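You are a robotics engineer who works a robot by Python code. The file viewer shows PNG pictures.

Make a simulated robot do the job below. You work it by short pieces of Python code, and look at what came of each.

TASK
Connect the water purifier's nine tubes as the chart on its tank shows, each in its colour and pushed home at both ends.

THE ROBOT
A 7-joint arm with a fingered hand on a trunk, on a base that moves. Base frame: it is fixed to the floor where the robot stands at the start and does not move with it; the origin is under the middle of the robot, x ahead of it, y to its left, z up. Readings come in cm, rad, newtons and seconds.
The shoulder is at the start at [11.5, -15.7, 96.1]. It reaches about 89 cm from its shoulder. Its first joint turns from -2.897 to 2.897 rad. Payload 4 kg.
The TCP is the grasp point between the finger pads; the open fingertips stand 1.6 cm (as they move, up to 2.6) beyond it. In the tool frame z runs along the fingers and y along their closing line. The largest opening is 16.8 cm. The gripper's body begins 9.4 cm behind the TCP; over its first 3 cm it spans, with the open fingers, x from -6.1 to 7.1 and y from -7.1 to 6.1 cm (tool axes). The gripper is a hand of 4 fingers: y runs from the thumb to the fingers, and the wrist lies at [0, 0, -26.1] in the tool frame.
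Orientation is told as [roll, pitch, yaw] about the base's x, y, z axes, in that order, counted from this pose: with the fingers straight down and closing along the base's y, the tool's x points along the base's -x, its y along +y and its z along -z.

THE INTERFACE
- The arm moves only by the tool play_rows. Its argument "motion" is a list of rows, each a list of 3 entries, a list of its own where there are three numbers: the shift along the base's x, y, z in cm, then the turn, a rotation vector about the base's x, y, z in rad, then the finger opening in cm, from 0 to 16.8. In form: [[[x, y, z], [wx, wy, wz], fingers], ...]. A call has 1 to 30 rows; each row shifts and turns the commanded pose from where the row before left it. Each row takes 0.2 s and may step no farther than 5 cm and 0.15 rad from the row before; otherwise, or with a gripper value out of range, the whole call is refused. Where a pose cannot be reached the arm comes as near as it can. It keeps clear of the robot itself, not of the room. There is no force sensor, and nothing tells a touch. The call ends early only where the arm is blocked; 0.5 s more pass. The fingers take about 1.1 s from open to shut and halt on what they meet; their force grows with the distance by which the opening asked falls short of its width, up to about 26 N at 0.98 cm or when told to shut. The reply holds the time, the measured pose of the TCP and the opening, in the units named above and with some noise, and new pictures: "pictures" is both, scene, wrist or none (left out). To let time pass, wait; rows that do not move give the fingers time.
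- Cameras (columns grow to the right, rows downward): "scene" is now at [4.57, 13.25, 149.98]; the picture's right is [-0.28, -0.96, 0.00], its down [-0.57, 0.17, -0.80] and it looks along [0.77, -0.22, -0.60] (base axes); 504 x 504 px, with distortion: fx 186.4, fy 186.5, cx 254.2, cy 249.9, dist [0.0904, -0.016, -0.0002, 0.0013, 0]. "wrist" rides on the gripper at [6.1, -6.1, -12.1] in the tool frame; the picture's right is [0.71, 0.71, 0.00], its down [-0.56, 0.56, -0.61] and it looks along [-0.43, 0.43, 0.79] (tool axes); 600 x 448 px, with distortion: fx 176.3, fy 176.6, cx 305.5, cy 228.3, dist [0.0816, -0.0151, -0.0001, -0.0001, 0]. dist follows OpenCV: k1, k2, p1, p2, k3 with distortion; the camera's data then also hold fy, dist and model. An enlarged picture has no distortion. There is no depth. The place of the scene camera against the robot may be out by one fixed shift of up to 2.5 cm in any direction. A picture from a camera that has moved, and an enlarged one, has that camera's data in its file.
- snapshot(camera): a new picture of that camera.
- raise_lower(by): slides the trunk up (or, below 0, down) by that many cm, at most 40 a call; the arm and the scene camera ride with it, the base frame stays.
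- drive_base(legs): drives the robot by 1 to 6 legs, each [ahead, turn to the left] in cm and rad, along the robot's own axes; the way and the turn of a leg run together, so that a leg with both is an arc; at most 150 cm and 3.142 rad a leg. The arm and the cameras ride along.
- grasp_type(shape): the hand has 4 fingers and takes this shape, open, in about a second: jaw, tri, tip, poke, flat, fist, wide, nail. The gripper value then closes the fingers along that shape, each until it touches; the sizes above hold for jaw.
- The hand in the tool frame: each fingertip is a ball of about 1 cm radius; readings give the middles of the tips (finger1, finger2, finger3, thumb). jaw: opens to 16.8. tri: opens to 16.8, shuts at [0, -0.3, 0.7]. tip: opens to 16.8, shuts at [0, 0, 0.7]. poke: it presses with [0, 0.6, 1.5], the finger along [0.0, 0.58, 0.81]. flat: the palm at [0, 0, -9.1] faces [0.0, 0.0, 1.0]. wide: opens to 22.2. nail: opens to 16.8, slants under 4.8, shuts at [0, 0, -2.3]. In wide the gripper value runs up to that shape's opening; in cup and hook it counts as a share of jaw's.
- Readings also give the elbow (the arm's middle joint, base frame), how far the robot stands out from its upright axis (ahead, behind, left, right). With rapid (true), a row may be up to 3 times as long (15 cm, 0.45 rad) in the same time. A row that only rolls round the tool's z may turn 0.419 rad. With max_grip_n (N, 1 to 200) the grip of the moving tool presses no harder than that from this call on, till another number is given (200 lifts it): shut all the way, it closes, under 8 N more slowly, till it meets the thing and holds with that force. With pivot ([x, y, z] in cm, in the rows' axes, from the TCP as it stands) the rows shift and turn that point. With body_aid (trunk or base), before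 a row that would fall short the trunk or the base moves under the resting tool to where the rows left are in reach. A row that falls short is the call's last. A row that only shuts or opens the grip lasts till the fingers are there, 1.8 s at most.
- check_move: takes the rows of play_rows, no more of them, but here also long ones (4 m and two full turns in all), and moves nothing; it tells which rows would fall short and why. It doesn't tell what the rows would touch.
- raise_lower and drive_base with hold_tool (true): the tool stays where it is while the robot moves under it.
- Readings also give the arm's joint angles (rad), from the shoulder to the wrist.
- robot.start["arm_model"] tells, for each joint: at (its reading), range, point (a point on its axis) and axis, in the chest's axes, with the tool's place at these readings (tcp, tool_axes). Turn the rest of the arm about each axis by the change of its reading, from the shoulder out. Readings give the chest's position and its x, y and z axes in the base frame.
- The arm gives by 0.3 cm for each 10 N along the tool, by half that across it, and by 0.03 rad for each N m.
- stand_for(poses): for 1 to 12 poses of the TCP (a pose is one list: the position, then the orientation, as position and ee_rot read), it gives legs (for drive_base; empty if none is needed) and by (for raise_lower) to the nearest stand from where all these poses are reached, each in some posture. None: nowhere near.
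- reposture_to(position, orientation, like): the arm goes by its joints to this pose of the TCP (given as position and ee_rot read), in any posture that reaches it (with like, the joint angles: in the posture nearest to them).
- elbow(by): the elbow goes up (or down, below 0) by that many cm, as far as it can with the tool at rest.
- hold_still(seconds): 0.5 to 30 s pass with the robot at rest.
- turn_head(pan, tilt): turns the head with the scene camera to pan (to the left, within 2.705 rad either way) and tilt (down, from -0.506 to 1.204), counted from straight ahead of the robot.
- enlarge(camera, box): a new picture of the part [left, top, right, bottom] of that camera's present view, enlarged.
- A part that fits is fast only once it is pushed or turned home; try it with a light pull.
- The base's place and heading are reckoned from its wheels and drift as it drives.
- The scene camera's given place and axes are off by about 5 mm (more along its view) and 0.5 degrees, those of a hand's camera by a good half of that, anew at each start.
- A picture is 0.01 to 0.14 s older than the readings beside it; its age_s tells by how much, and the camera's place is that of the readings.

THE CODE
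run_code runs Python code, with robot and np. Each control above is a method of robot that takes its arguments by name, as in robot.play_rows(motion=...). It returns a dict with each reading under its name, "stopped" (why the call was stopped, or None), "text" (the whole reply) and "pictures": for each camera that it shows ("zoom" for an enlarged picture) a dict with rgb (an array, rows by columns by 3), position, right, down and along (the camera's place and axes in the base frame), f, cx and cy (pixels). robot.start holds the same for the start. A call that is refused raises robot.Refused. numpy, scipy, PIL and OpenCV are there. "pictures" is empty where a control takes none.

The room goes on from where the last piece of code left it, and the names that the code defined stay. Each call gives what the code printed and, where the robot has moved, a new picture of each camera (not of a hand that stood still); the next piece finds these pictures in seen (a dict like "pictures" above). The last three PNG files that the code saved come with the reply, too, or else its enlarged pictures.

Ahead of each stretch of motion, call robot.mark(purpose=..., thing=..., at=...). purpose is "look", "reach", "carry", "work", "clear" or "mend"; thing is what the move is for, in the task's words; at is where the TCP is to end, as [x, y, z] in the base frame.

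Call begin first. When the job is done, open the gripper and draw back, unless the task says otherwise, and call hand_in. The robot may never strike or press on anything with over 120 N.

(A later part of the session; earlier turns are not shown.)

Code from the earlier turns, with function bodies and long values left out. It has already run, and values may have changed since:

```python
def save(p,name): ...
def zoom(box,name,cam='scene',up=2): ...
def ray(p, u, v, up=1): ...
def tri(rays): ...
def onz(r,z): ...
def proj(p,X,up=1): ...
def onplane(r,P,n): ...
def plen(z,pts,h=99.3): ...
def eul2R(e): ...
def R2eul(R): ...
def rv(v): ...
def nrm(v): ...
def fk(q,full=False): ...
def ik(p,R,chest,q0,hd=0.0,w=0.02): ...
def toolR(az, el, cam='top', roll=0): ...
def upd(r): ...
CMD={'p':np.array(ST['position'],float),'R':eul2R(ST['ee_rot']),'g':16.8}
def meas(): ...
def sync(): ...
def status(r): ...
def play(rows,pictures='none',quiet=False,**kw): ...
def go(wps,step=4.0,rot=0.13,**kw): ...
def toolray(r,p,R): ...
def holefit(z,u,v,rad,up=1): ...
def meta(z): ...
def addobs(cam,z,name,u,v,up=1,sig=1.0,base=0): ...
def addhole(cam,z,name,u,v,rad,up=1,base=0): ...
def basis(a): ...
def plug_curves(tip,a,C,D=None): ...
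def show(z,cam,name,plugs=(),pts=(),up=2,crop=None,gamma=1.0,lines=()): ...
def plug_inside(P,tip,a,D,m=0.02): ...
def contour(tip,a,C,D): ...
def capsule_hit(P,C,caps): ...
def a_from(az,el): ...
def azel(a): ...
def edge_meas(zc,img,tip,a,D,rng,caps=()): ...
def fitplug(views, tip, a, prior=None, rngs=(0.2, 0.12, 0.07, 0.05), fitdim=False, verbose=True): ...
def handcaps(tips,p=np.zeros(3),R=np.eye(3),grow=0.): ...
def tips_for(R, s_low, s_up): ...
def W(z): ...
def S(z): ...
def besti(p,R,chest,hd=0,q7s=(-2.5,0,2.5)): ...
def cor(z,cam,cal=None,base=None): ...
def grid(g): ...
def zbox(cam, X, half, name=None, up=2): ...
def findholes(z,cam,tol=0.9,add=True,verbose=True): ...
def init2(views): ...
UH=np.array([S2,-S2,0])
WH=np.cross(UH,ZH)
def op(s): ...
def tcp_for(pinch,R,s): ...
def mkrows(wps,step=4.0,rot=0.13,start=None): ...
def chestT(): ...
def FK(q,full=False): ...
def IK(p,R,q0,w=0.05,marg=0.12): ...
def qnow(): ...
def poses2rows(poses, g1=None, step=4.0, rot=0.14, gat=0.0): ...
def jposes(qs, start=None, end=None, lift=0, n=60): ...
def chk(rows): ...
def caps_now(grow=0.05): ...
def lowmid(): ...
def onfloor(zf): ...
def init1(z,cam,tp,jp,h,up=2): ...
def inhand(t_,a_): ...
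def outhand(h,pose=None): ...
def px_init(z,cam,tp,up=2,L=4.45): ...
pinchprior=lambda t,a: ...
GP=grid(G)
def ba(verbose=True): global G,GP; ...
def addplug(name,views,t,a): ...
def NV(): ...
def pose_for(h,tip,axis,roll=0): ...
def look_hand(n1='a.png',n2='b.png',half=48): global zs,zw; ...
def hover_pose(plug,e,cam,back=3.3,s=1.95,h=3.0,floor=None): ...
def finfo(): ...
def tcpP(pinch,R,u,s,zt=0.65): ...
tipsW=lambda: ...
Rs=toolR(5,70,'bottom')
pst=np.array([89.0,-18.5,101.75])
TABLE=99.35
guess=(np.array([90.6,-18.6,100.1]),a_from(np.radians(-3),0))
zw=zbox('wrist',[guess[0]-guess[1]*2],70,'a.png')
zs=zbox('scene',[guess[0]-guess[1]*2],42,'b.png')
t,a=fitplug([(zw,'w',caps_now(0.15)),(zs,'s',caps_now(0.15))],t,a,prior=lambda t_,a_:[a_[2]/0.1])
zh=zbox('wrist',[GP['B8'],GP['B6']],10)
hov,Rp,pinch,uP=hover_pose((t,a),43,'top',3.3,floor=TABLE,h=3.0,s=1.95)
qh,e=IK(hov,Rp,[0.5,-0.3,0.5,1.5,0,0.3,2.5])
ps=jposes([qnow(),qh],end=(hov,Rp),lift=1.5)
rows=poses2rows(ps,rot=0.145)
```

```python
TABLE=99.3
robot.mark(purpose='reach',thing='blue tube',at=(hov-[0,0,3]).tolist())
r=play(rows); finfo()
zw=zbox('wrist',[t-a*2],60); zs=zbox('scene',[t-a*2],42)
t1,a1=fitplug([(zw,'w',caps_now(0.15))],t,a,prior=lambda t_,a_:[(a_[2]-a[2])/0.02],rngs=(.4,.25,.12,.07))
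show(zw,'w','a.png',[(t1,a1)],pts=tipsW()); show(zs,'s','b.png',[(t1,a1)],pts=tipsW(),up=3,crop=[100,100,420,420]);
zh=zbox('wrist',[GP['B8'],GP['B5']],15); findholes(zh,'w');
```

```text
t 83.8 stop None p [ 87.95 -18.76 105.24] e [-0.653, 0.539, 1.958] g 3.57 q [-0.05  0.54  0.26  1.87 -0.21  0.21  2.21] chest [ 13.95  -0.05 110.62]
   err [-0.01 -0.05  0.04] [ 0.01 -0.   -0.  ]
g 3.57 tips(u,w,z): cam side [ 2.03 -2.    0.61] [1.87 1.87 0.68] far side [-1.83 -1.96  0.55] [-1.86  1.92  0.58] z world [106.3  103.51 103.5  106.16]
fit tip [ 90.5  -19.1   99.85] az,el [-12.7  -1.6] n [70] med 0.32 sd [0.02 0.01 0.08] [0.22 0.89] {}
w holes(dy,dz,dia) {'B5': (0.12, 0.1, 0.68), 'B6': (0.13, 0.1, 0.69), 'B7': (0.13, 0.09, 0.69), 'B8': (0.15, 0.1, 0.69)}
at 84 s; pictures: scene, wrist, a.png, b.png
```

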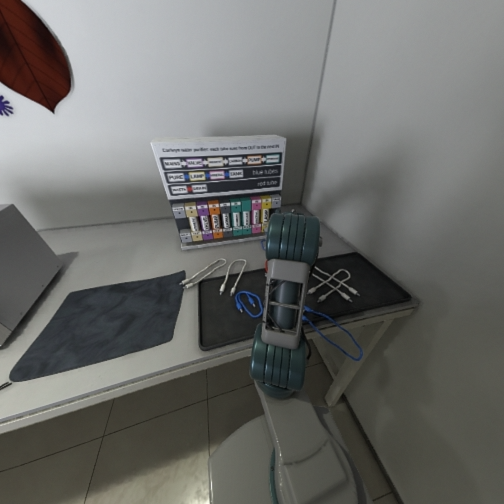

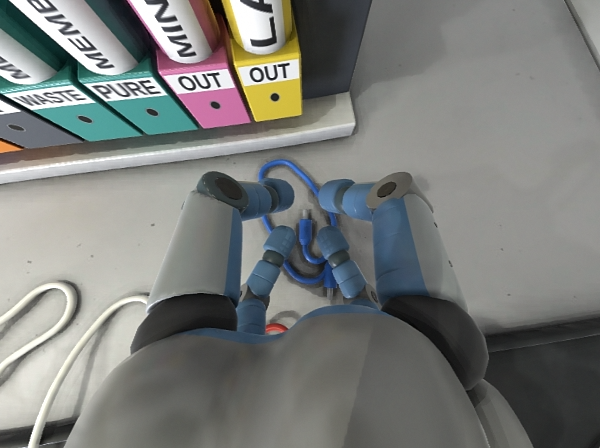

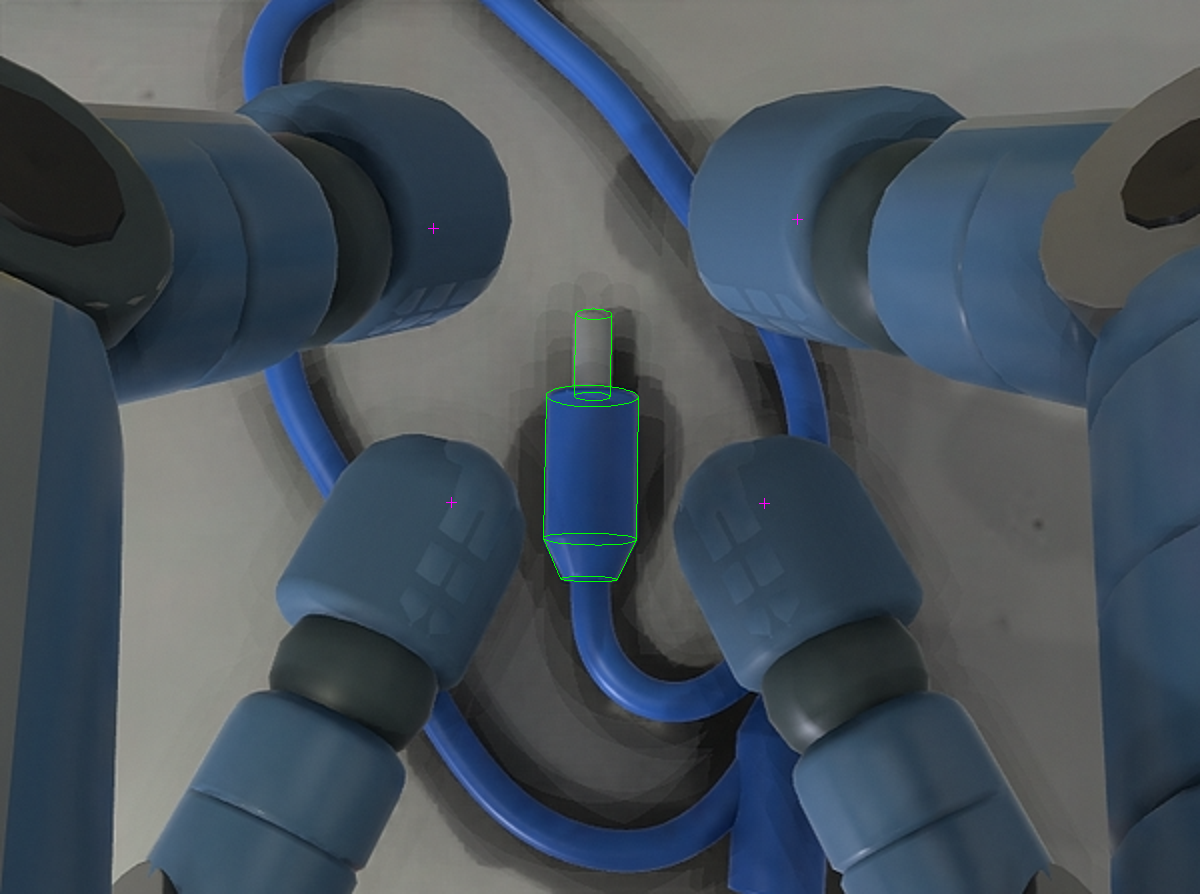

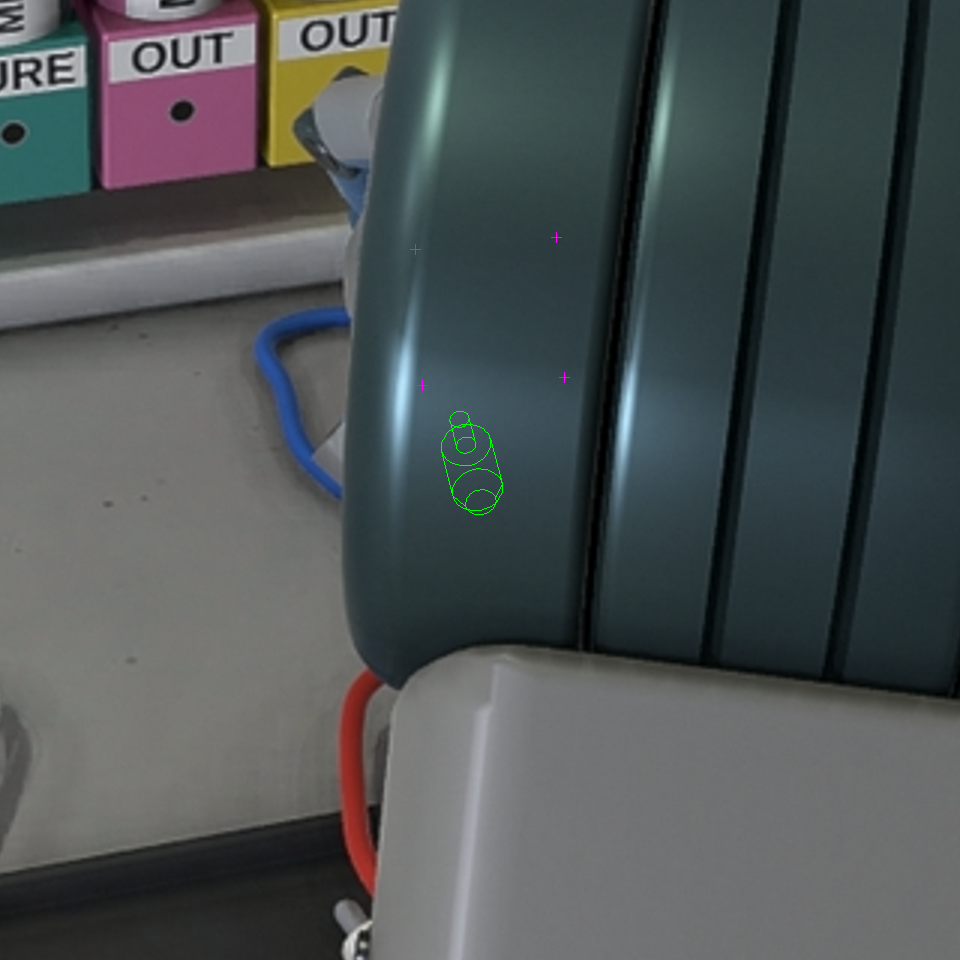

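```python
ba(verbose=False)
_,Rp,pinch,uP=hover_pose((t1,a1),43,'top',3.2,floor=TABLE)
robot.mark(purpose='reach',thing='blue tube',at=tcpP(pinch,Rp,uP,1.6).tolist())
r=go([(tcpP(pinch,Rp,uP,1.95,0.57),Rp,None,1.2),(tcpP(pinch,Rp,uP,1.8,0.6),None,3.1)],max_grip_n=6); finfo()
zw0=zbox('wrist',[t1-a1*2],50); t2,a2=fitplug([(zw0,'w',caps_now(0.15))],t1,a1,prior=lambda t_,a_:[(a_[2]-a[2])/0.02,(t_[2]-99.92)/0.1])
r=go([(tcpP(pinch,Rp,uP,1.62,0.55),None,2.0),(tcpP(pinch,Rp,uP,1.5,0.45),None,None),(None,None,None)]); finfo()
zw=zbox('wrist',[t1-a1*2],50); show(zw,'w','a.png',[(t2,a2)],pts=tipsW());
```

```text
t 85.0 stop None p [ 88.   -18.61 102.12] e [-0.65, 0.54, 1.948] g 3.16 q [-0.07  0.54  0.32  1.91 -0.19  0.11  2.2 ] chest [ 13.93  -0.05 110.62]
   err [-0.15 -0.04  0.11] [0. 0. 0.]
g 3.16 tips(u,w,z): cam side [ 1.51 -1.49  0.47] [1.52 1.52 0.44] far side [-1.51 -1.39  0.46] [-1.46  1.48  0.55] z world [102.89 100.7  100.68 102.94]
fit tip [ 90.4  -19.18  99.87] az,el [-13.9  -1.7] n [51] med 0.66 sd [0.02 0.01 0.08] [0.33 0.66] {}
t 86.2 stop None p [ 88.   -18.51 101.83] e [-0.65, 0.54, 1.946] g 2.23 q [-0.07  0.55  0.32  1.92 -0.19  0.1   2.2 ] chest [ 13.93  -0.03 110.62]
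   err [-0.06  0.04  0.15] [ 0.  0. -0.]
g 2.23 tips(u,w,z): cam side [ 0.93 -0.91  0.39] [1.09 1.   0.36] far side [-1.03 -1.1   0.39] [-1.16  1.16  0.52] z world [102.24 100.81 100.63 102.38]
at 86 s; pictures: scene, wrist, a.png
```

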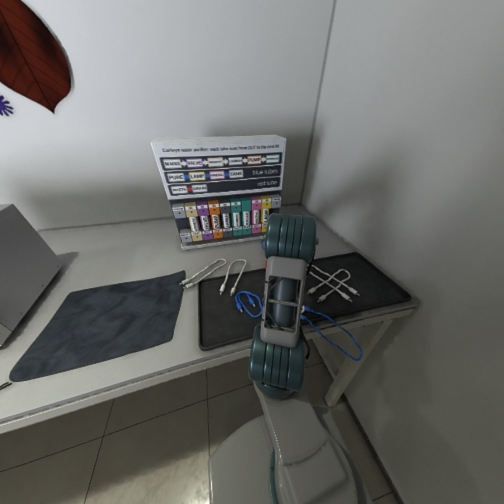

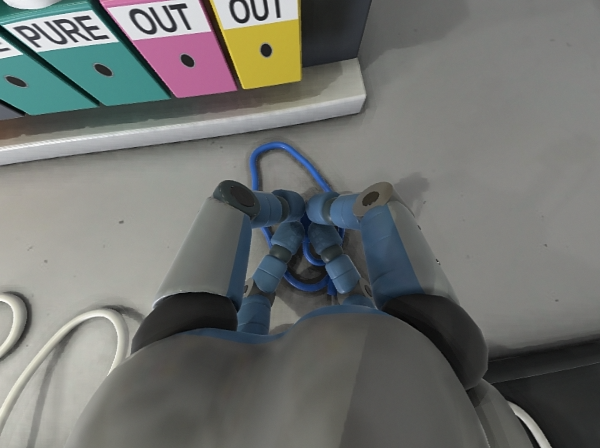

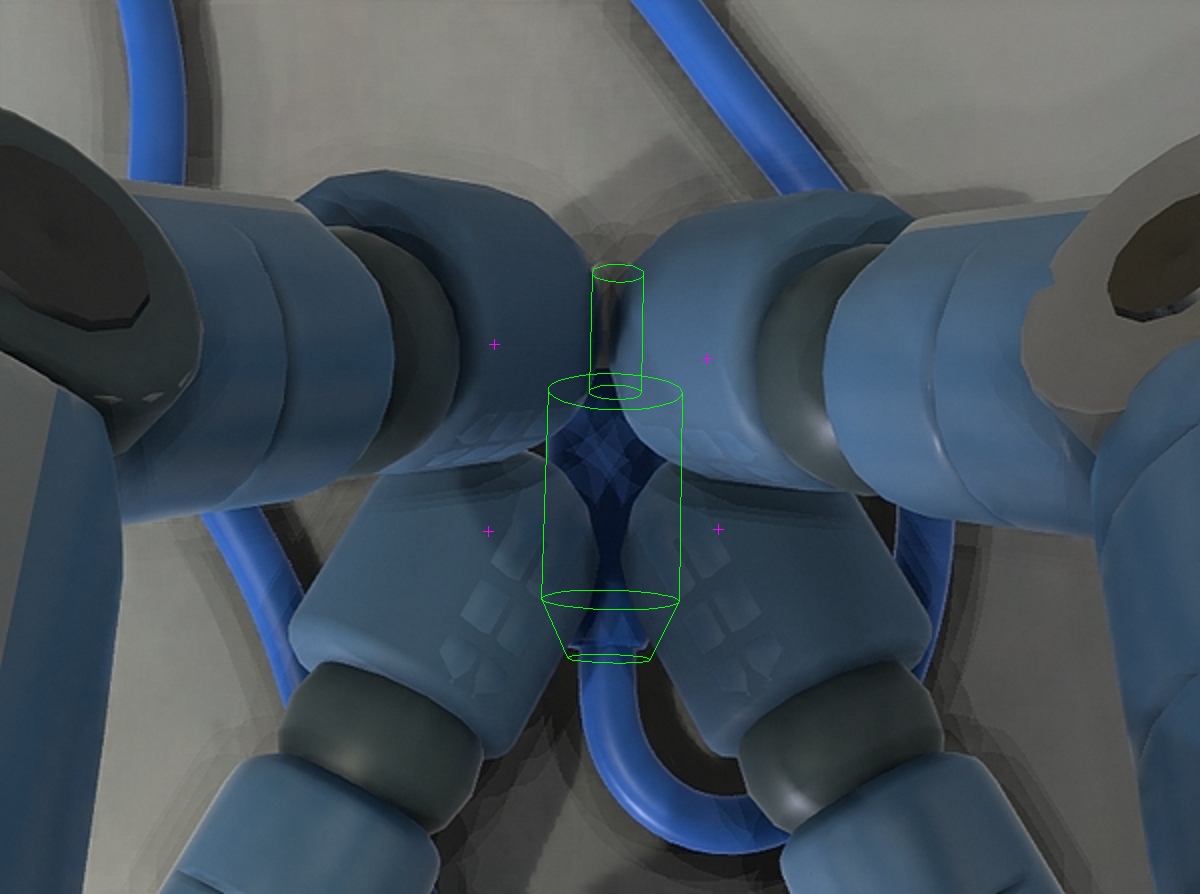

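```python
robot.mark(purpose='reach',thing='blue tube',at=(CMD['p']-[0,0,.55]).tolist())
r=go([(CMD['p']-[0,0,.55],None,None,0.3)]); finfo()
zw=zbox('wrist',[t1-a1*2],50); show(zw,'w','a.png',[(t2,a2)],pts=tipsW(),gamma=0.6);
robot.mark(purpose='carry',thing='blue tube',at=(CMD['p']+[0,0,3]).tolist())
r=go([(CMD['p']+[0,0,3],None,None,1.0)]); finfo()
zw=zbox('wrist',[t1-a1*2+[0,0,3]],50); show(zw,'w','b.png',[(t2+[0,0,2.9],a2)],pts=tipsW(),gamma=0.6);
```

```text
t 86.8 stop None p [ 88.   -18.52 101.8 ] e [-0.654, 0.548, 1.944] g 2.23 q [-0.07  0.55  0.32  1.92 -0.18  0.09  2.2 ] chest [ 13.88  -0.06 110.62]
   err [-0.06  0.03  0.67] [-0.   -0.01 -0.  ]
g 2.23 tips(u,w,z): cam side [ 0.88 -0.76  0.33] [1.09 1.   0.36] far side [-1.03 -1.1   0.39] [-1.16  1.16  0.52] z world [102.23 100.78 100.59 102.36]
t 87.8 stop None p [ 87.92 -18.5  104.28] e [-0.65, 0.542, 1.943] g 2.23 q [-0.07  0.54  0.27  1.89 -0.19  0.17  2.22] chest [ 13.94   0.08 110.63]
   err [-0.14  0.05  0.15] [ 0. -0. -0.]
g 2.23 tips(u,w,z): cam side [ 0.88 -0.76  0.33] [1.09 1.   0.36] far side [-1.03 -1.1   0.39] [-1.16  1.16  0.52] z world [104.7  103.26 103.08 104.83]
at 88 s; pictures: scene, wrist, a.png, b.png
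```

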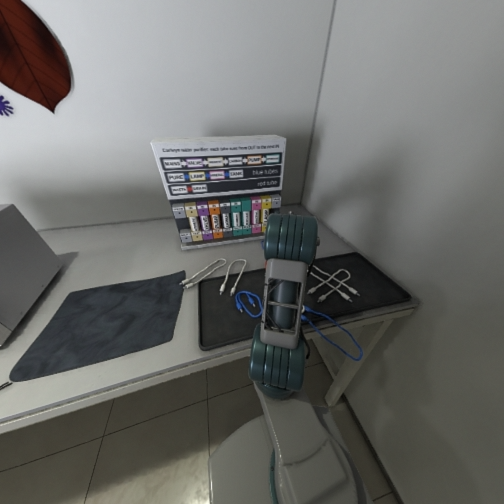

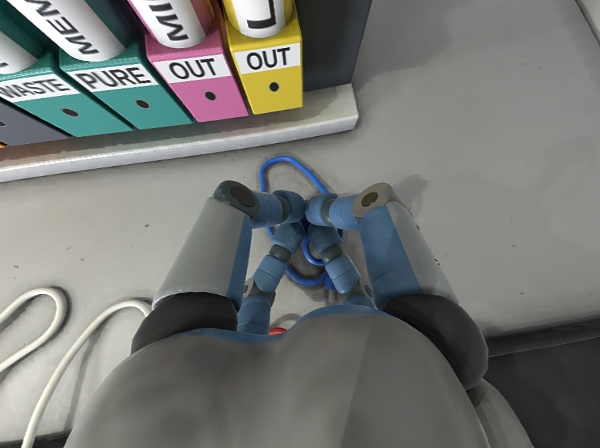

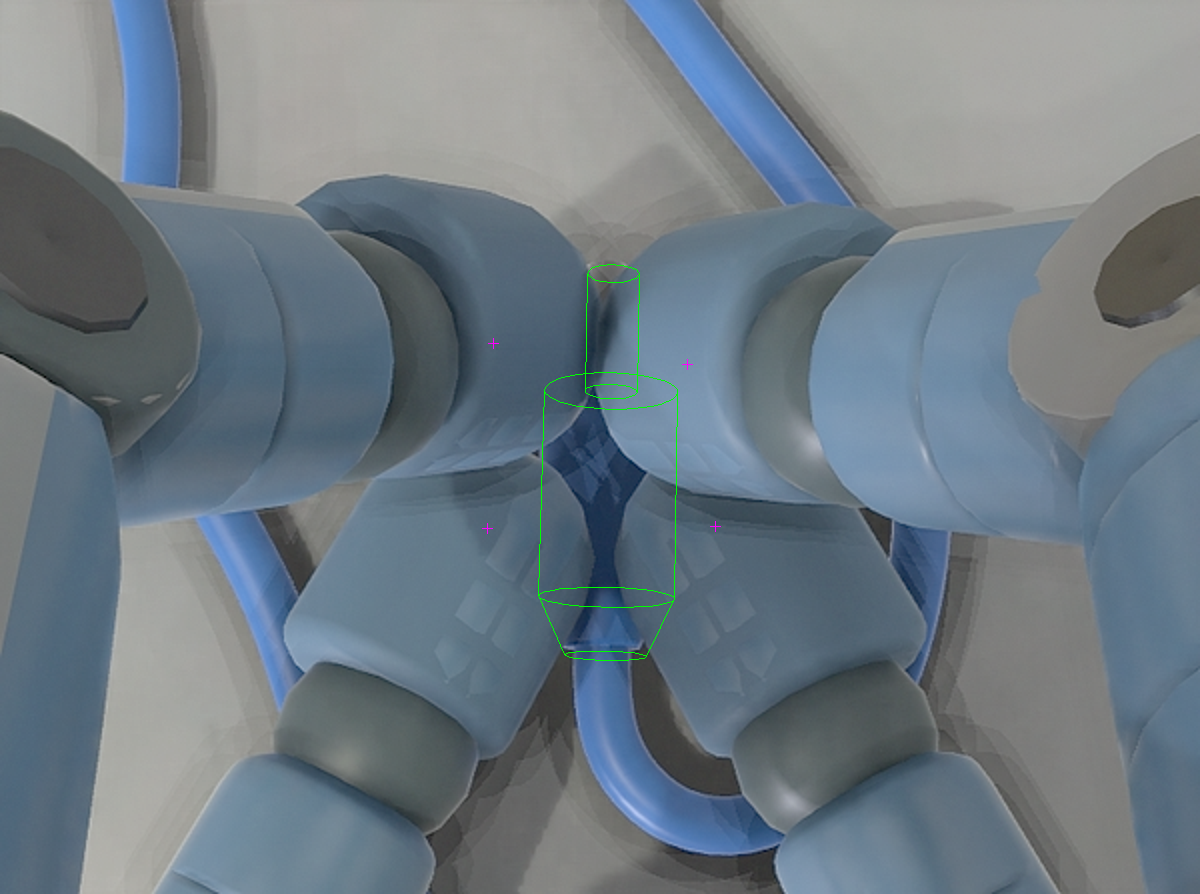

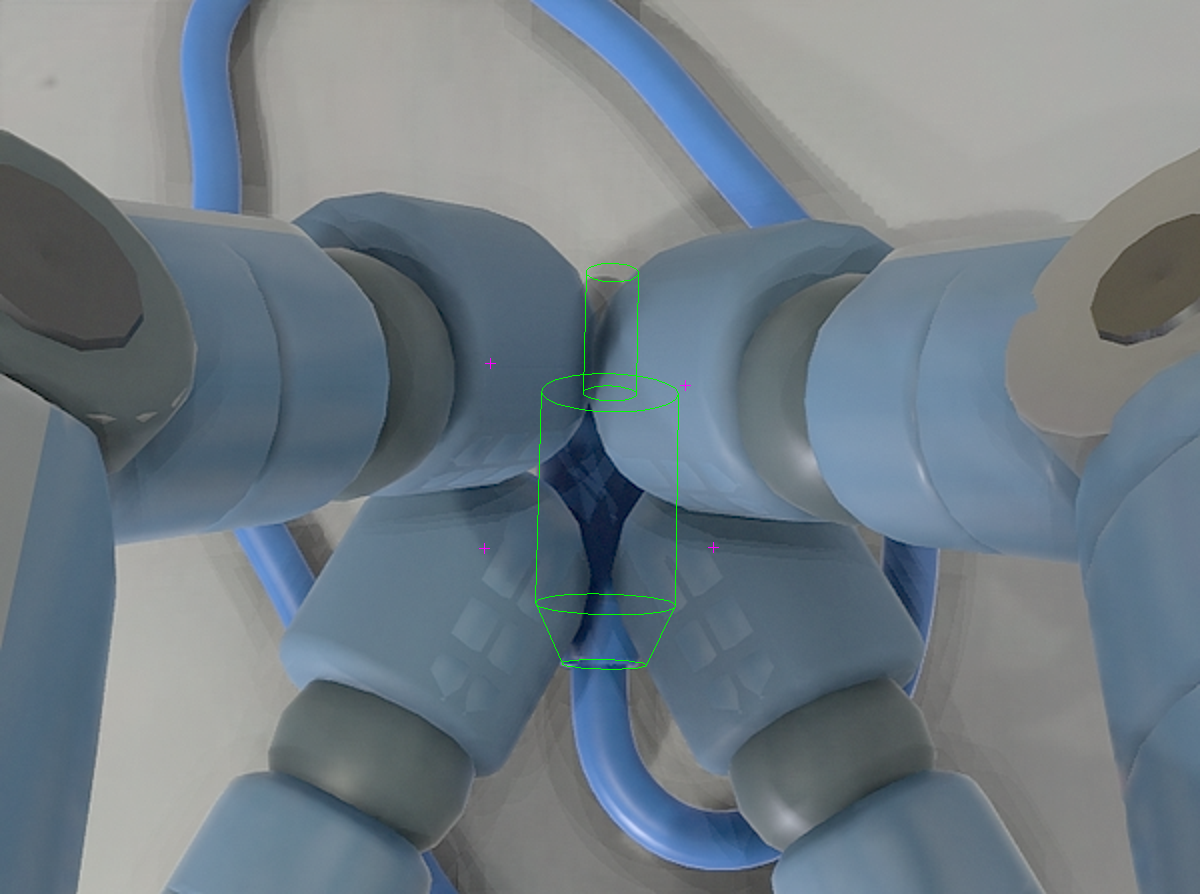

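```python
tH=t2+[-0.08,0.02,2.48]+a2*0.1; aH=a2
zc_=W(zw); print(proj(zc_,tH,2),proj(zc_,tH-aH*4.11,2))
HAND=inhand(tH,aH); print(HAND, 'u,w,z',HAND[0]@UH,HAND[0]@WH,HAND[0][2])
pB,RB=pose_for(HAND,GP['B8']-NV()*3,NV(),0)
rows=mkrows([(CMD['p']+[0.5,0,4],None,None,2),(pB+[-2,0,1],RB,None,2),(pB,None,None,1.2)])
r=chk(rows+mkrows([(pB+NV()*4.5,None,None)],start=(pB,RB,2.0)))
robot.mark(purpose='carry',thing='blue tube',at=pB.tolist())
r=play(rows); finfo()
tH,aH=outhand(HAND)
zw=zbox('wrist',[tH-aH*2.5,GP['B8']],30); show(zw,'w','a.png',[(tH,aH)],pts=[GP['B8']],gamma=0.6);
zh=zbox('wrist',[GP['B8'],GP['B6'],tH],25); findholes(zh,'w');
zs=zbox('scene',[tH],42,'b.png')
```

```text
[612.18 284.08] [604.19 666.2 ]
(array([ 0.32, -0.17,  3.21]), array([ 0.48, -0.45,  0.75])) u,w,z 0.3505938933192272 -0.10757222738625828 3.2053964059616997
9 rows: every row is in reach
t 89.7 stop None p [ 93.14 -18.07 108.11] e [-0.687, 0.544, 2.128] g 2.04 q [ 0.05  0.45  0.4   1.58 -0.39  0.35  2.18] chest [ 13.92   0.08 110.63]
   err [-0.02 -0.01  0.04] [ 0.  0. -0.]
g 2.04 tips(u,w,z): cam side [ 1.45 -1.39  0.59] [1.44 1.41 0.69] far side [-1.31 -1.31  0.63] [-1.32  1.31  0.68] z world [108.78 106.69 106.69 108.75]
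w holes(dy,dz,dia) {'B6': (-0.02, -0.2, 0.69), 'B7': (-0.03, -0.22, 0.71), 'B8': (-0.07, -0.23, 0.71)}
at 90 s; pictures: scene, wrist, a.png, b.png
```

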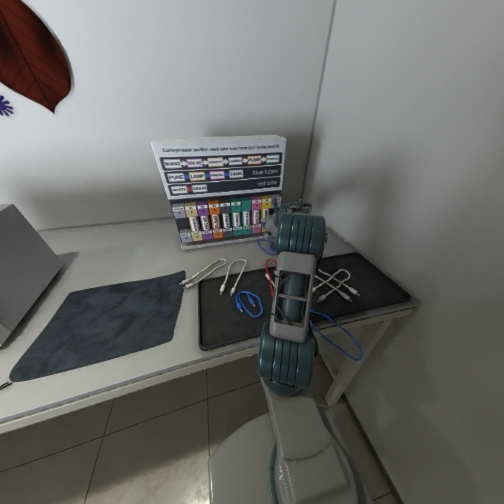

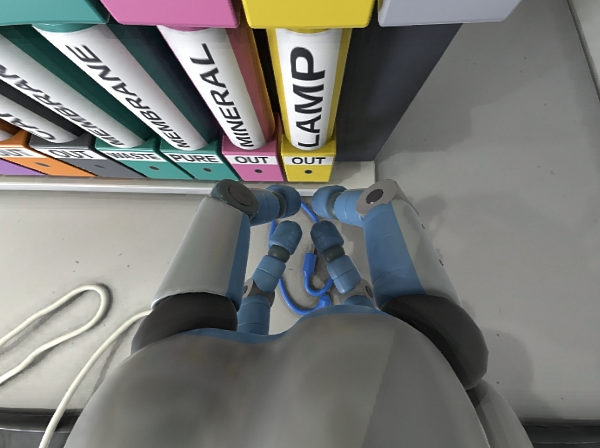

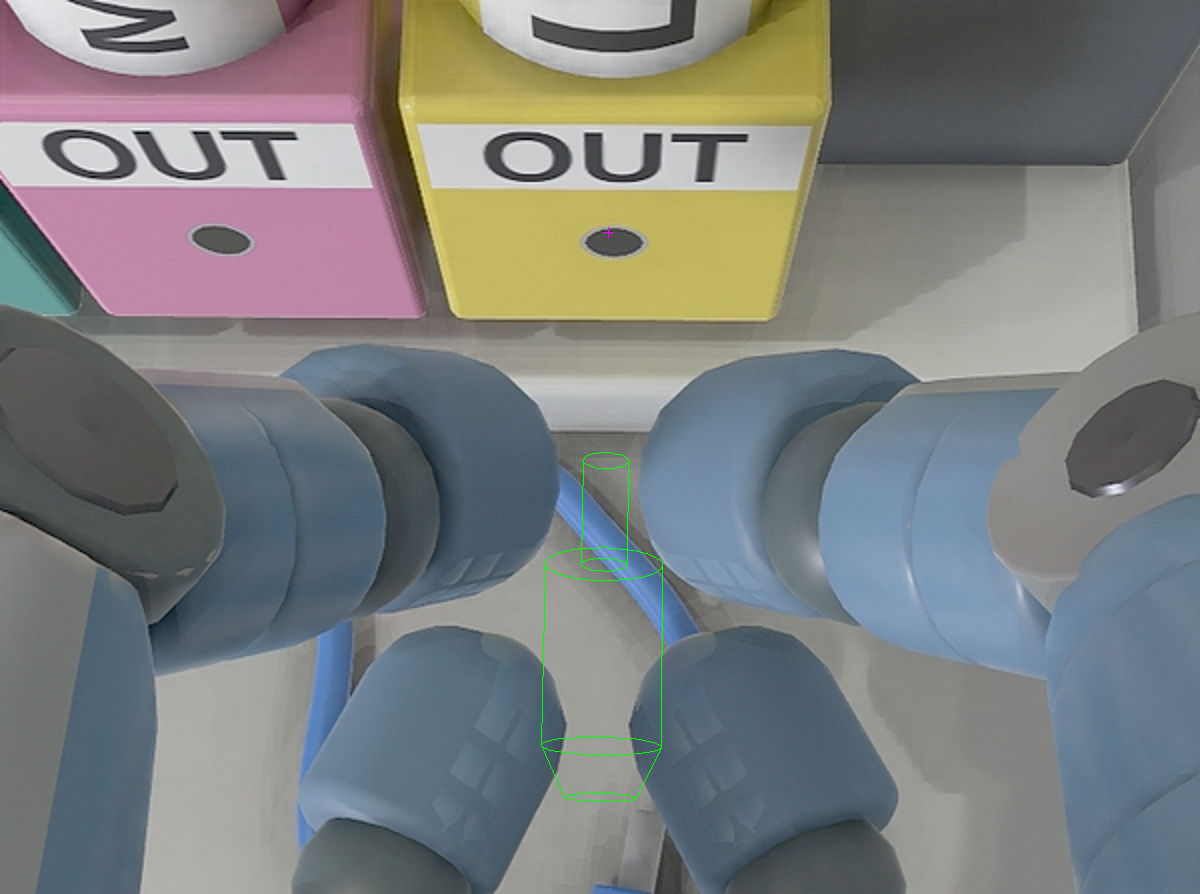

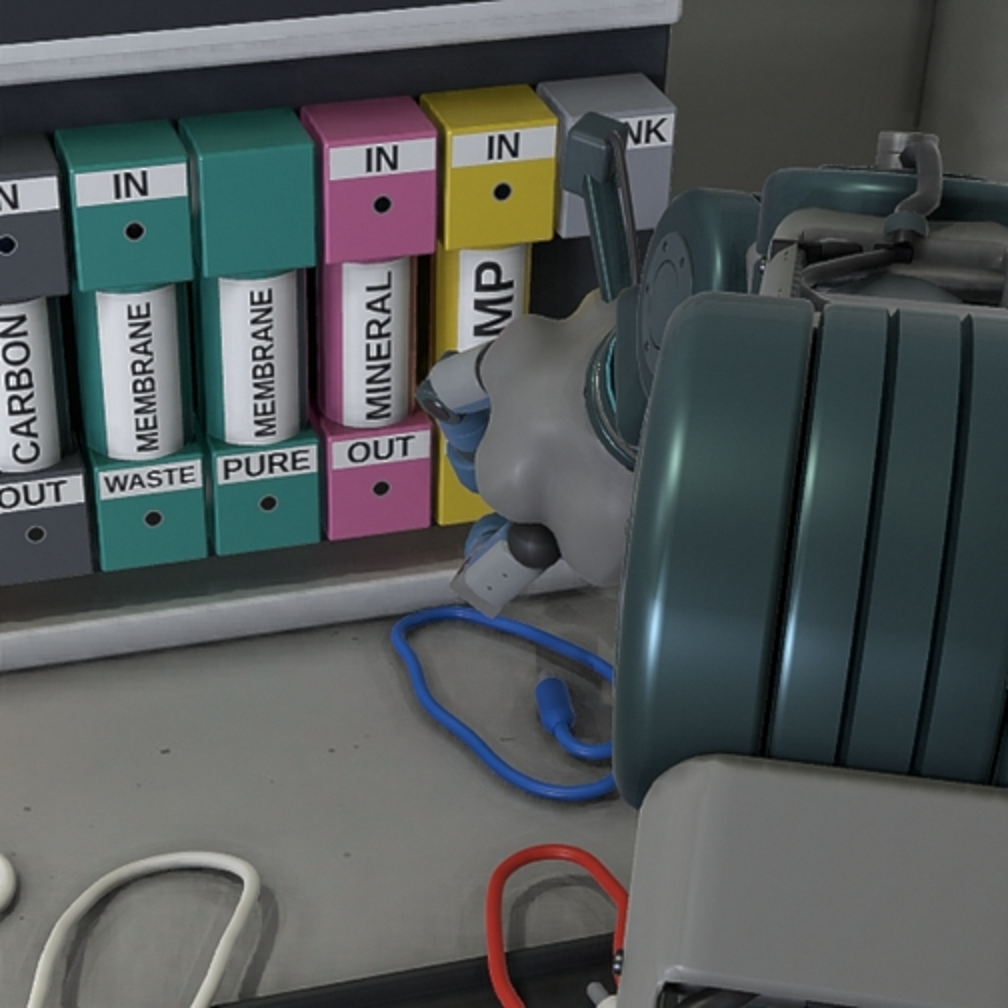

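```python
ba()
zw=zbox('wrist',[[87,-19,100]],55); show(zw,'w','a.png',gamma=0.8,pts=tipsW());
zs=zbox('scene',[[87,-19,100]],42)
t,a=fitplug([(zw,'w',caps_now(0.15))],*init1(zw,'w',(590,330),(570,530),100.0),prior=onfloor(99.3),rngs=(.5,.3,.2,.1,.07)) if False else (None,None)
```

```text
BA n 118 rms 0.28 s [-0.62 -1.53 -0.99] [0.11 0.05 0.29] w [-0.04 -0.1   0.09] [ 0.18  0.01 -0.11] [0.04 0.06 0.12] 
 grid [100.273, 21.652, 106.156, -0.037] [0.06 0.04 0.12] bases {0: [0.016, 0.095, -0.002]}
at 90 s; pictures: a.png
```

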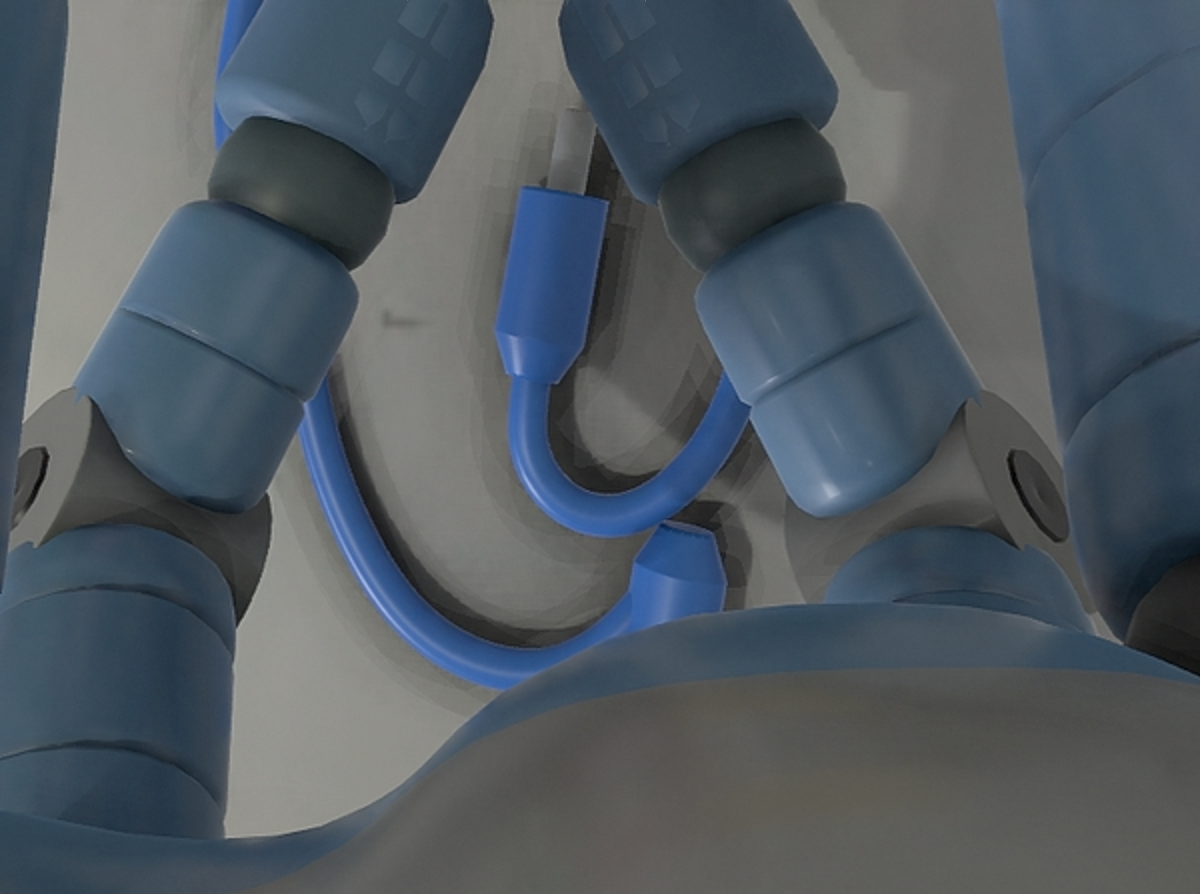

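```python
t,a=fitplug([(zw,'w',caps_now(0.15))],*init1(zw,'w',(577,112),(535,380),100.0),prior=lambda t_,a_:[a_[2]/0.02],rngs=(.3,.2,.1,.07))
hov,Rp,pinch,uP=hover_pose((t,a),46,'top',3.1,floor=TABLE,h=2.0,s=1.78)
robot.mark(purpose='mend',thing='blue tube',at=(hov-[0,0,2]).tolist())
r=go([(hov+[1,0,1.5],Rp,op(1.78),2.5),(hov,None,None,1.2)]); finfo()
zw=zbox('wrist',[t-a*2],50)
t1,a1=fitplug([(zw,'w',caps_now(0.15))],t,a,prior=lambda t_,a_:[a_[2]/0.02],rngs=(.3,.2,.1,.07))
_,Rp,pinch,uP=hover_pose((t1,a1),46,'top',3.1,floor=TABLE)
off=(CMD['p']-meas()[0])
for dz in (0.1,-0.3):
    r=go([(tcpP(pinch,Rp,uP,1.78)+off+[0,0,dz],Rp,None,1.0)]); finfo()
zw=zbox('wrist',[t1-a1*2],50); show(zw,'w','a.png',[(t1,a1)],pts=tipsW(),gamma=0.7);
```

```text
fit tip [ 92.22 -18.76  99.69] az,el [-11.8   0.3] n [73] med 0.33 sd [0.01 0.01 0.1 ] [0.24 0.87] {}
t 91.1 stop None p [ 89.73 -18.24 104.25] e [-0.601, 0.51, 1.989] g 3.11 q [-0.05  0.49  0.35  1.75 -0.17  0.29  2.24] chest [ 13.95   0.08 110.63]
   err [-0.27  0.06  0.27] [ 0. -0.  0.]
g 3.11 tips(u,w,z): cam side [ 1.67 -1.8   0.64] [1.75 1.73 0.72] far side [-1.82 -1.82  0.69] [-1.79  1.75  0.78] z world [104.94 102.48 102.45 104.95]
fit tip [ 92.27 -18.68  99.71] az,el [-11.7  -0.2] n [71] med 0.31 sd [0.01 0.01 0.06] [0.18 0.71] {}
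t 92.2 stop None p [ 90.44 -18.07 101.92] e [-0.6, 0.51, 1.99] g 3.11 q [-0.06  0.48  0.39  1.76 -0.17  0.23  2.23] chest [ 13.93   0.08 110.63]
   err [0.12 0.2  0.1 ] [0. 0. 0.]
g 3.11 tips(u,w,z): cam side [ 1.67 -1.8   0.64] [1.75 1.73 0.72] far side [-1.82 -1.82  0.69] [-1.79  1.75  0.78] z world [102.61 100.15 100.12 102.62]
t 92.9 stop None p [ 90.43 -18.4  101.82] e [-0.599, 0.513, 1.991] g 3.12 q [-0.05  0.48  0.4   1.76 -0.17  0.23  2.23] chest [ 13.92   0.08 110.64]
   err [ 0.11 -0.13  0.4 ] [0. 0. 0.]
g 3.12 tips(u,w,z): cam side [ 1.67 -1.8   0.64] [1.75 1.73 0.72] far side [-1.7  -1.61  0.59] [-1.67  1.7   0.66] z world [102.52 100.22 100.19 102.52]
at 93 s; pictures: scene, wrist, a.png
```

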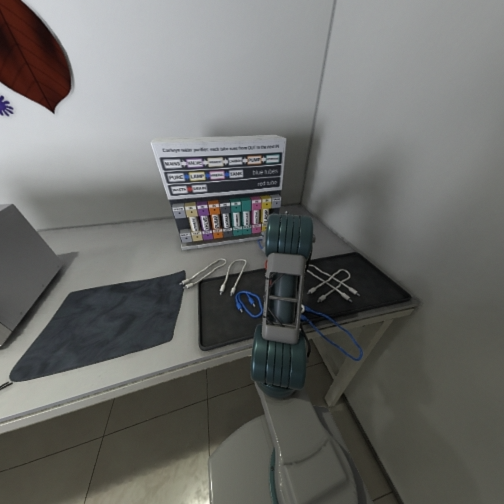

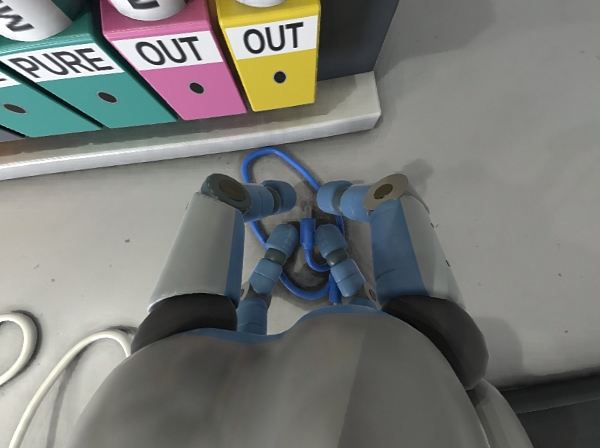

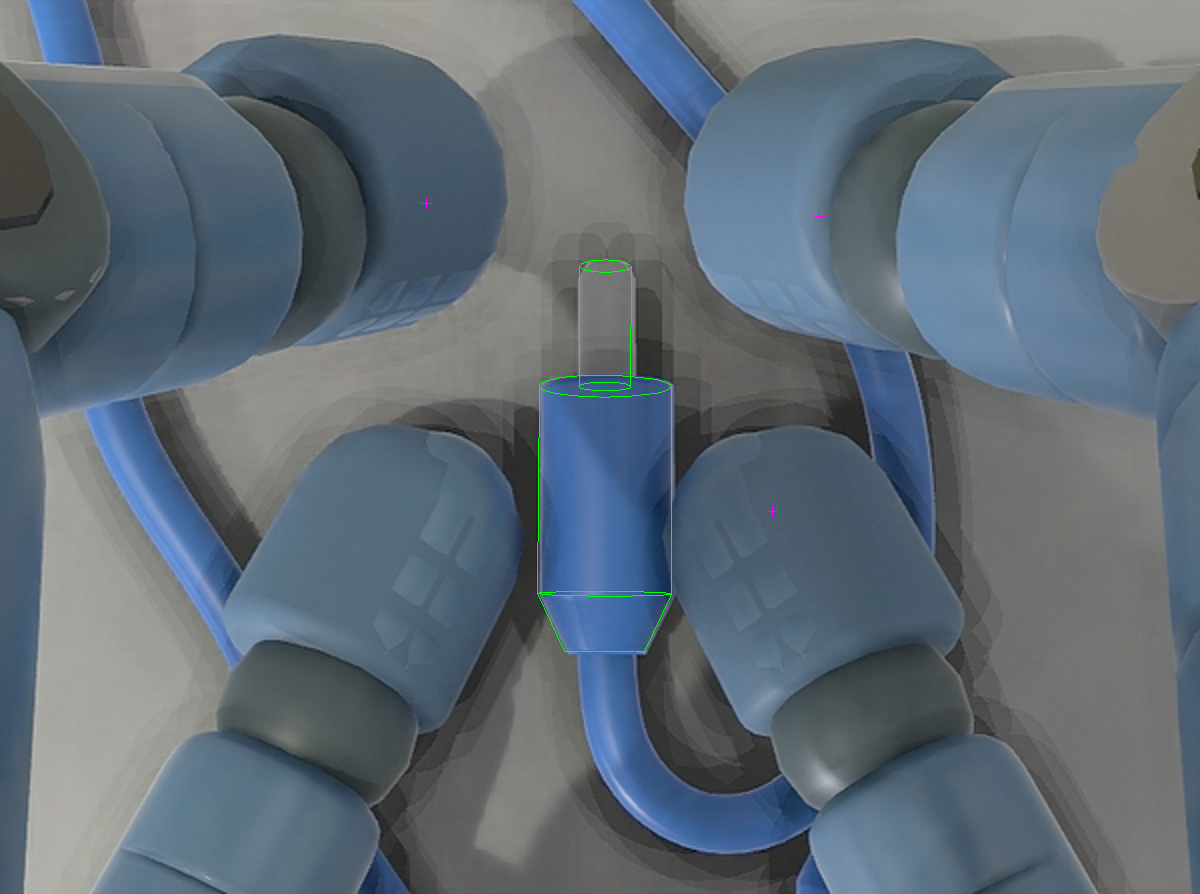

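```python
robot.mark(purpose='reach',thing='blue tube',at=CMD['p'].tolist())
r=play([[[0,0,0],[0,0,0],0.0]],max_grip_n=8); finfo()
zw=zbox('wrist',[t1-a1*2],50); show(zw,'w','a.png',[(t1,a1)],pts=tipsW(),gamma=0.7);
```

```text
t 94.9 stop None p [ 90.39 -18.11 101.47] e [-0.599, 0.512, 1.991] g 0.0 q [-0.05  0.48  0.4   1.76 -0.17  0.22  2.23] chest [ 13.95   0.07 110.62]
   err [0.07 0.16 0.05] [0. 0. 0.]
g 0.0 tips(u,w,z): cam side [ 0.81 -0.84  0.86] [0.53 0.46 0.91] far side [-1.32 -1.35  0.65] [-1.27  1.32  0.56] z world [101.41 100.08 100.18 101.18]
at 95 s; pictures: scene, wrist, a.png
```

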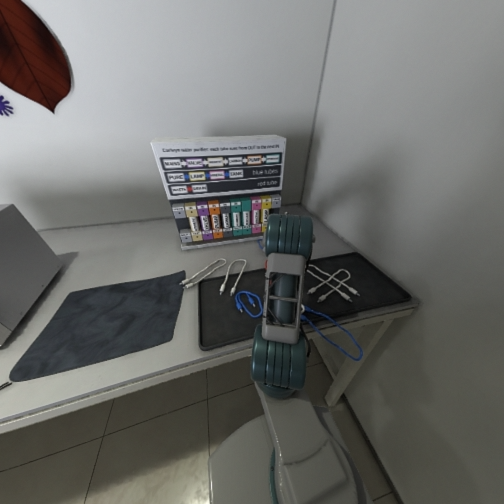

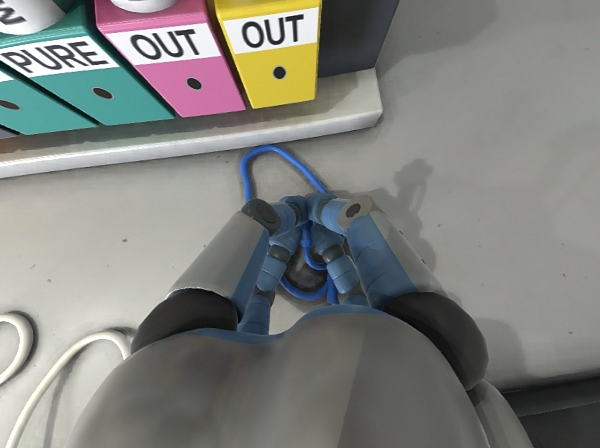

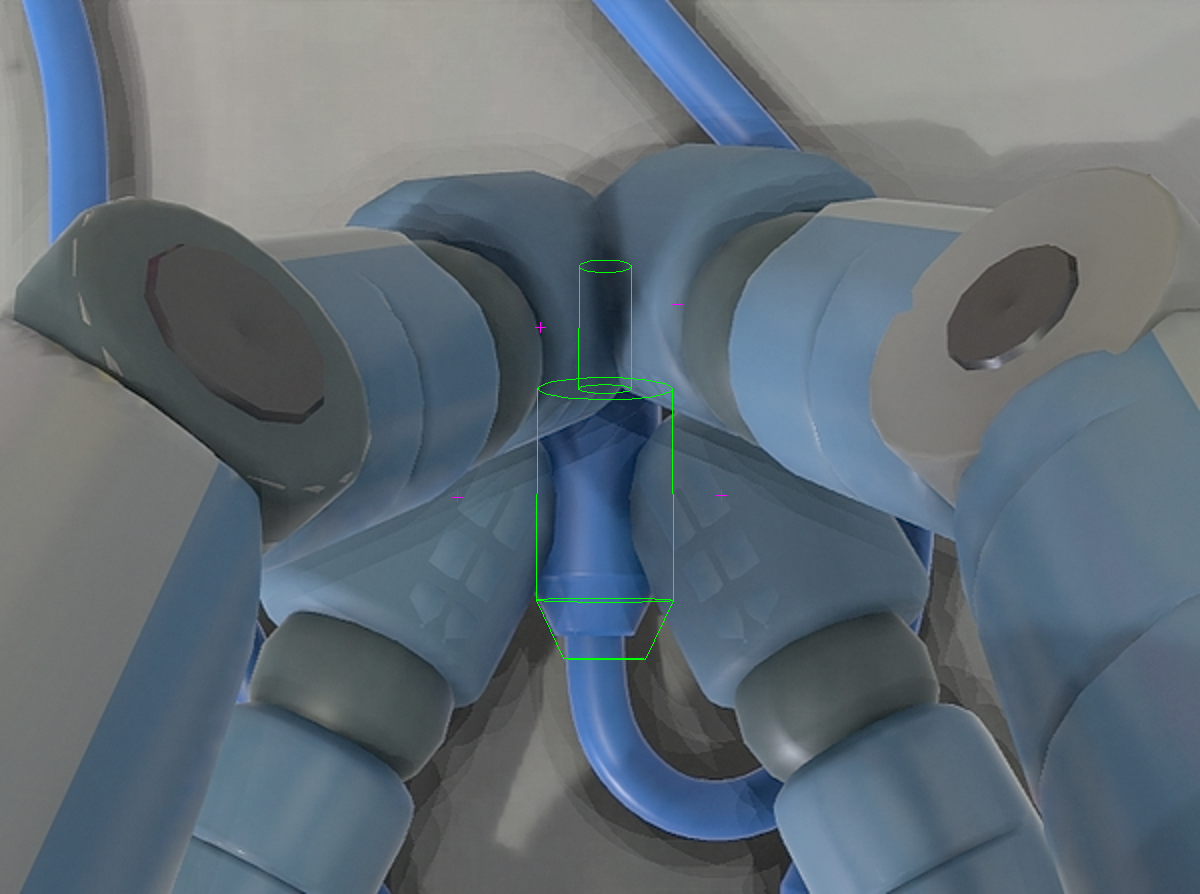

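```python
robot.mark(purpose='mend',thing='blue tube',at=(CMD['p']-a1*0.9).tolist())
p0=CMD['p'].copy()
r=go([(p0+[0,0,.5],None,2.9),(None,None,None),(p0+[0,0,.55]-a1*0.85,None,None),(p0-a1*0.85+[0,0,-0.05],None,None)]); finfo()
zw=zbox('wrist',[t1-a1*2],50)
t2,a2=fitplug([(zw,'w',caps_now(0.15))],t1,a1,prior=lambda t_,a_:[a_[2]/0.02],rngs=(.4,.25,.12,.07))
print('pinch behind tip',(t2-lowmid())@a2,'off axis',lowmid()-(t2+a2*((lowmid()-t2)@a2)))
show(zw,'w','a.png',[(t2,a2)],pts=tipsW(),gamma=0.7);
```

```text
t 96.3 stop None p [ 89.5  -18.17 101.8 ] e [-0.601, 0.516, 1.99] g 2.98 q [-0.06  0.5   0.37  1.8  -0.17  0.21  2.21] chest [ 13.91   0.08 110.64]
   err [ 0.01 -0.07  0.43] [-0. -0.  0.]
g 2.98 tips(u,w,z): cam side [ 1.65 -1.65  0.75] [1.68 1.7  0.68] far side [-1.56 -1.55  0.6 ] [-1.8   1.76  0.68] z world [102.41 100.28 100.05 102.48]
fit tip [ 92.21 -18.64  99.88] az,el [-10.6  -0.8] n [60] med 0.38 sd [0.02 0.01 0.07] [0.24 0.72] {}
pinch behind tip 3.5098307597492258 off axis [0.02 0.08 0.24]
at 96 s; pictures: scene, wrist, a.png
```

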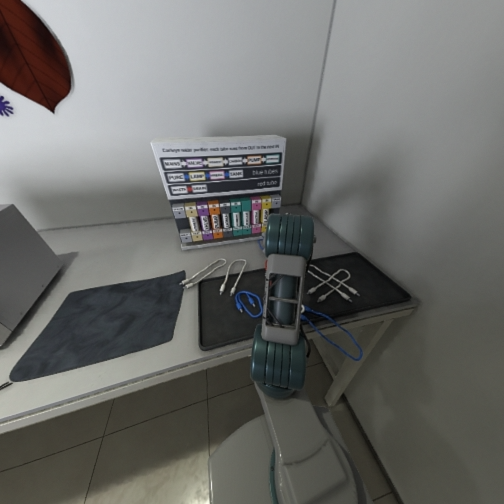

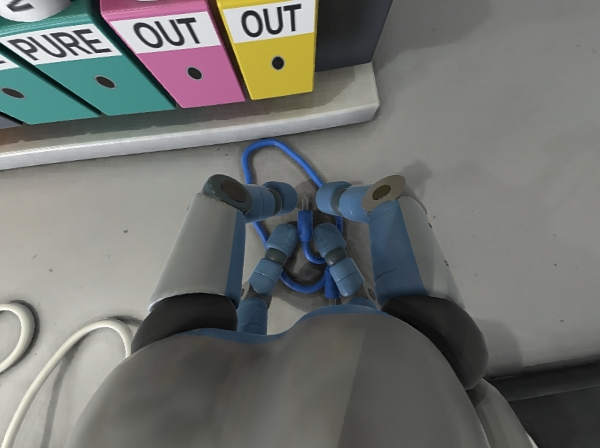

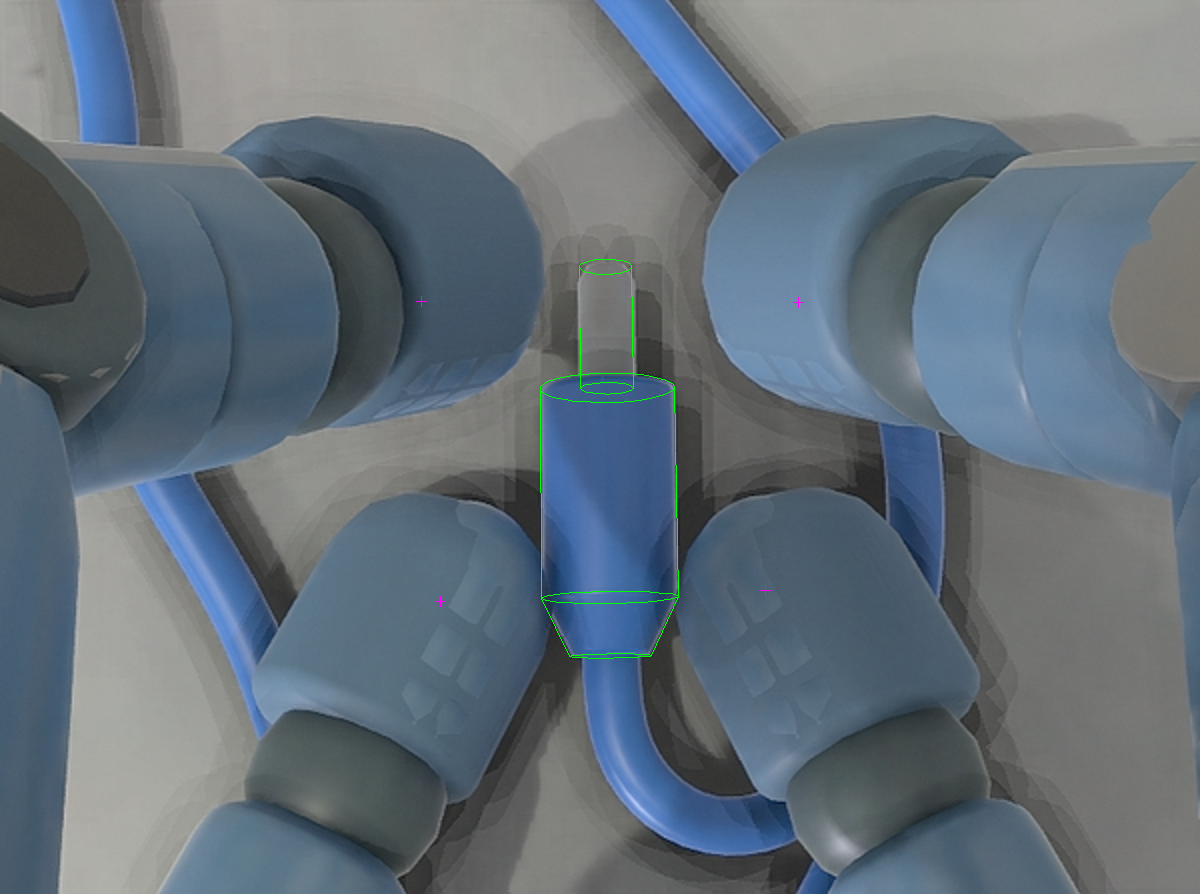

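```python
robot.mark(purpose='reach',thing='blue tube',at=CMD['p'].tolist())
r=play([[[0,0,0],[0,0,0],1.1]],max_grip_n=12); finfo()
zw=zbox('wrist',[t2-a2*2],50); show(zw,'w','a.png',[(t2,a2)],pts=tipsW(),gamma=0.7); H0=inhand(t2,a2)
robot.mark(purpose='carry',thing='blue tube',at=(CMD['p']+[0,0,3]).tolist())
r=go([(CMD['p']+[0,0,3],None,None,1.0)]); finfo()
tH,aH=outhand(H0); zw=zbox('wrist',[tH-aH*2],50); show(zw,'w','b.png',[(tH,aH)],pts=tipsW(),gamma=0.7);
```

```text
t 101.4 stop None p [ 89.38 -18.15 101.53] e [-0.6, 0.512, 1.991] g 1.64 q [-0.06  0.5   0.37  1.81 -0.17  0.2   2.22] chest [ 13.92   0.07 110.63]
   err [-0.11 -0.05  0.16] [ 0. -0.  0.]
g 1.64 tips(u,w,z): cam side [ 0.57 -0.54  0.18] [0.85 0.76 0.27] far side [-1.18 -1.11  0.64] [-1.32  1.35  0.71] z world [101.8  100.25 100.1  101.93]
t 102.4 stop None p [ 89.31 -18.01 104.39] e [-0.6, 0.512, 1.991] g 1.59 q [-0.05  0.49  0.33  1.77 -0.18  0.29  2.23] chest [ 13.94   0.08 110.63]
   err [-0.18  0.09  0.02] [ 0. -0.  0.]
g 1.59 tips(u,w,z): cam side [ 0.57 -0.54  0.18] [0.85 0.76 0.27] far side [-0.95 -1.    0.63] [-1.13  1.17  0.56] z world [104.66 103.27 103.2  104.79]
at 102 s; pictures: scene, wrist, a.png, b.png
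```

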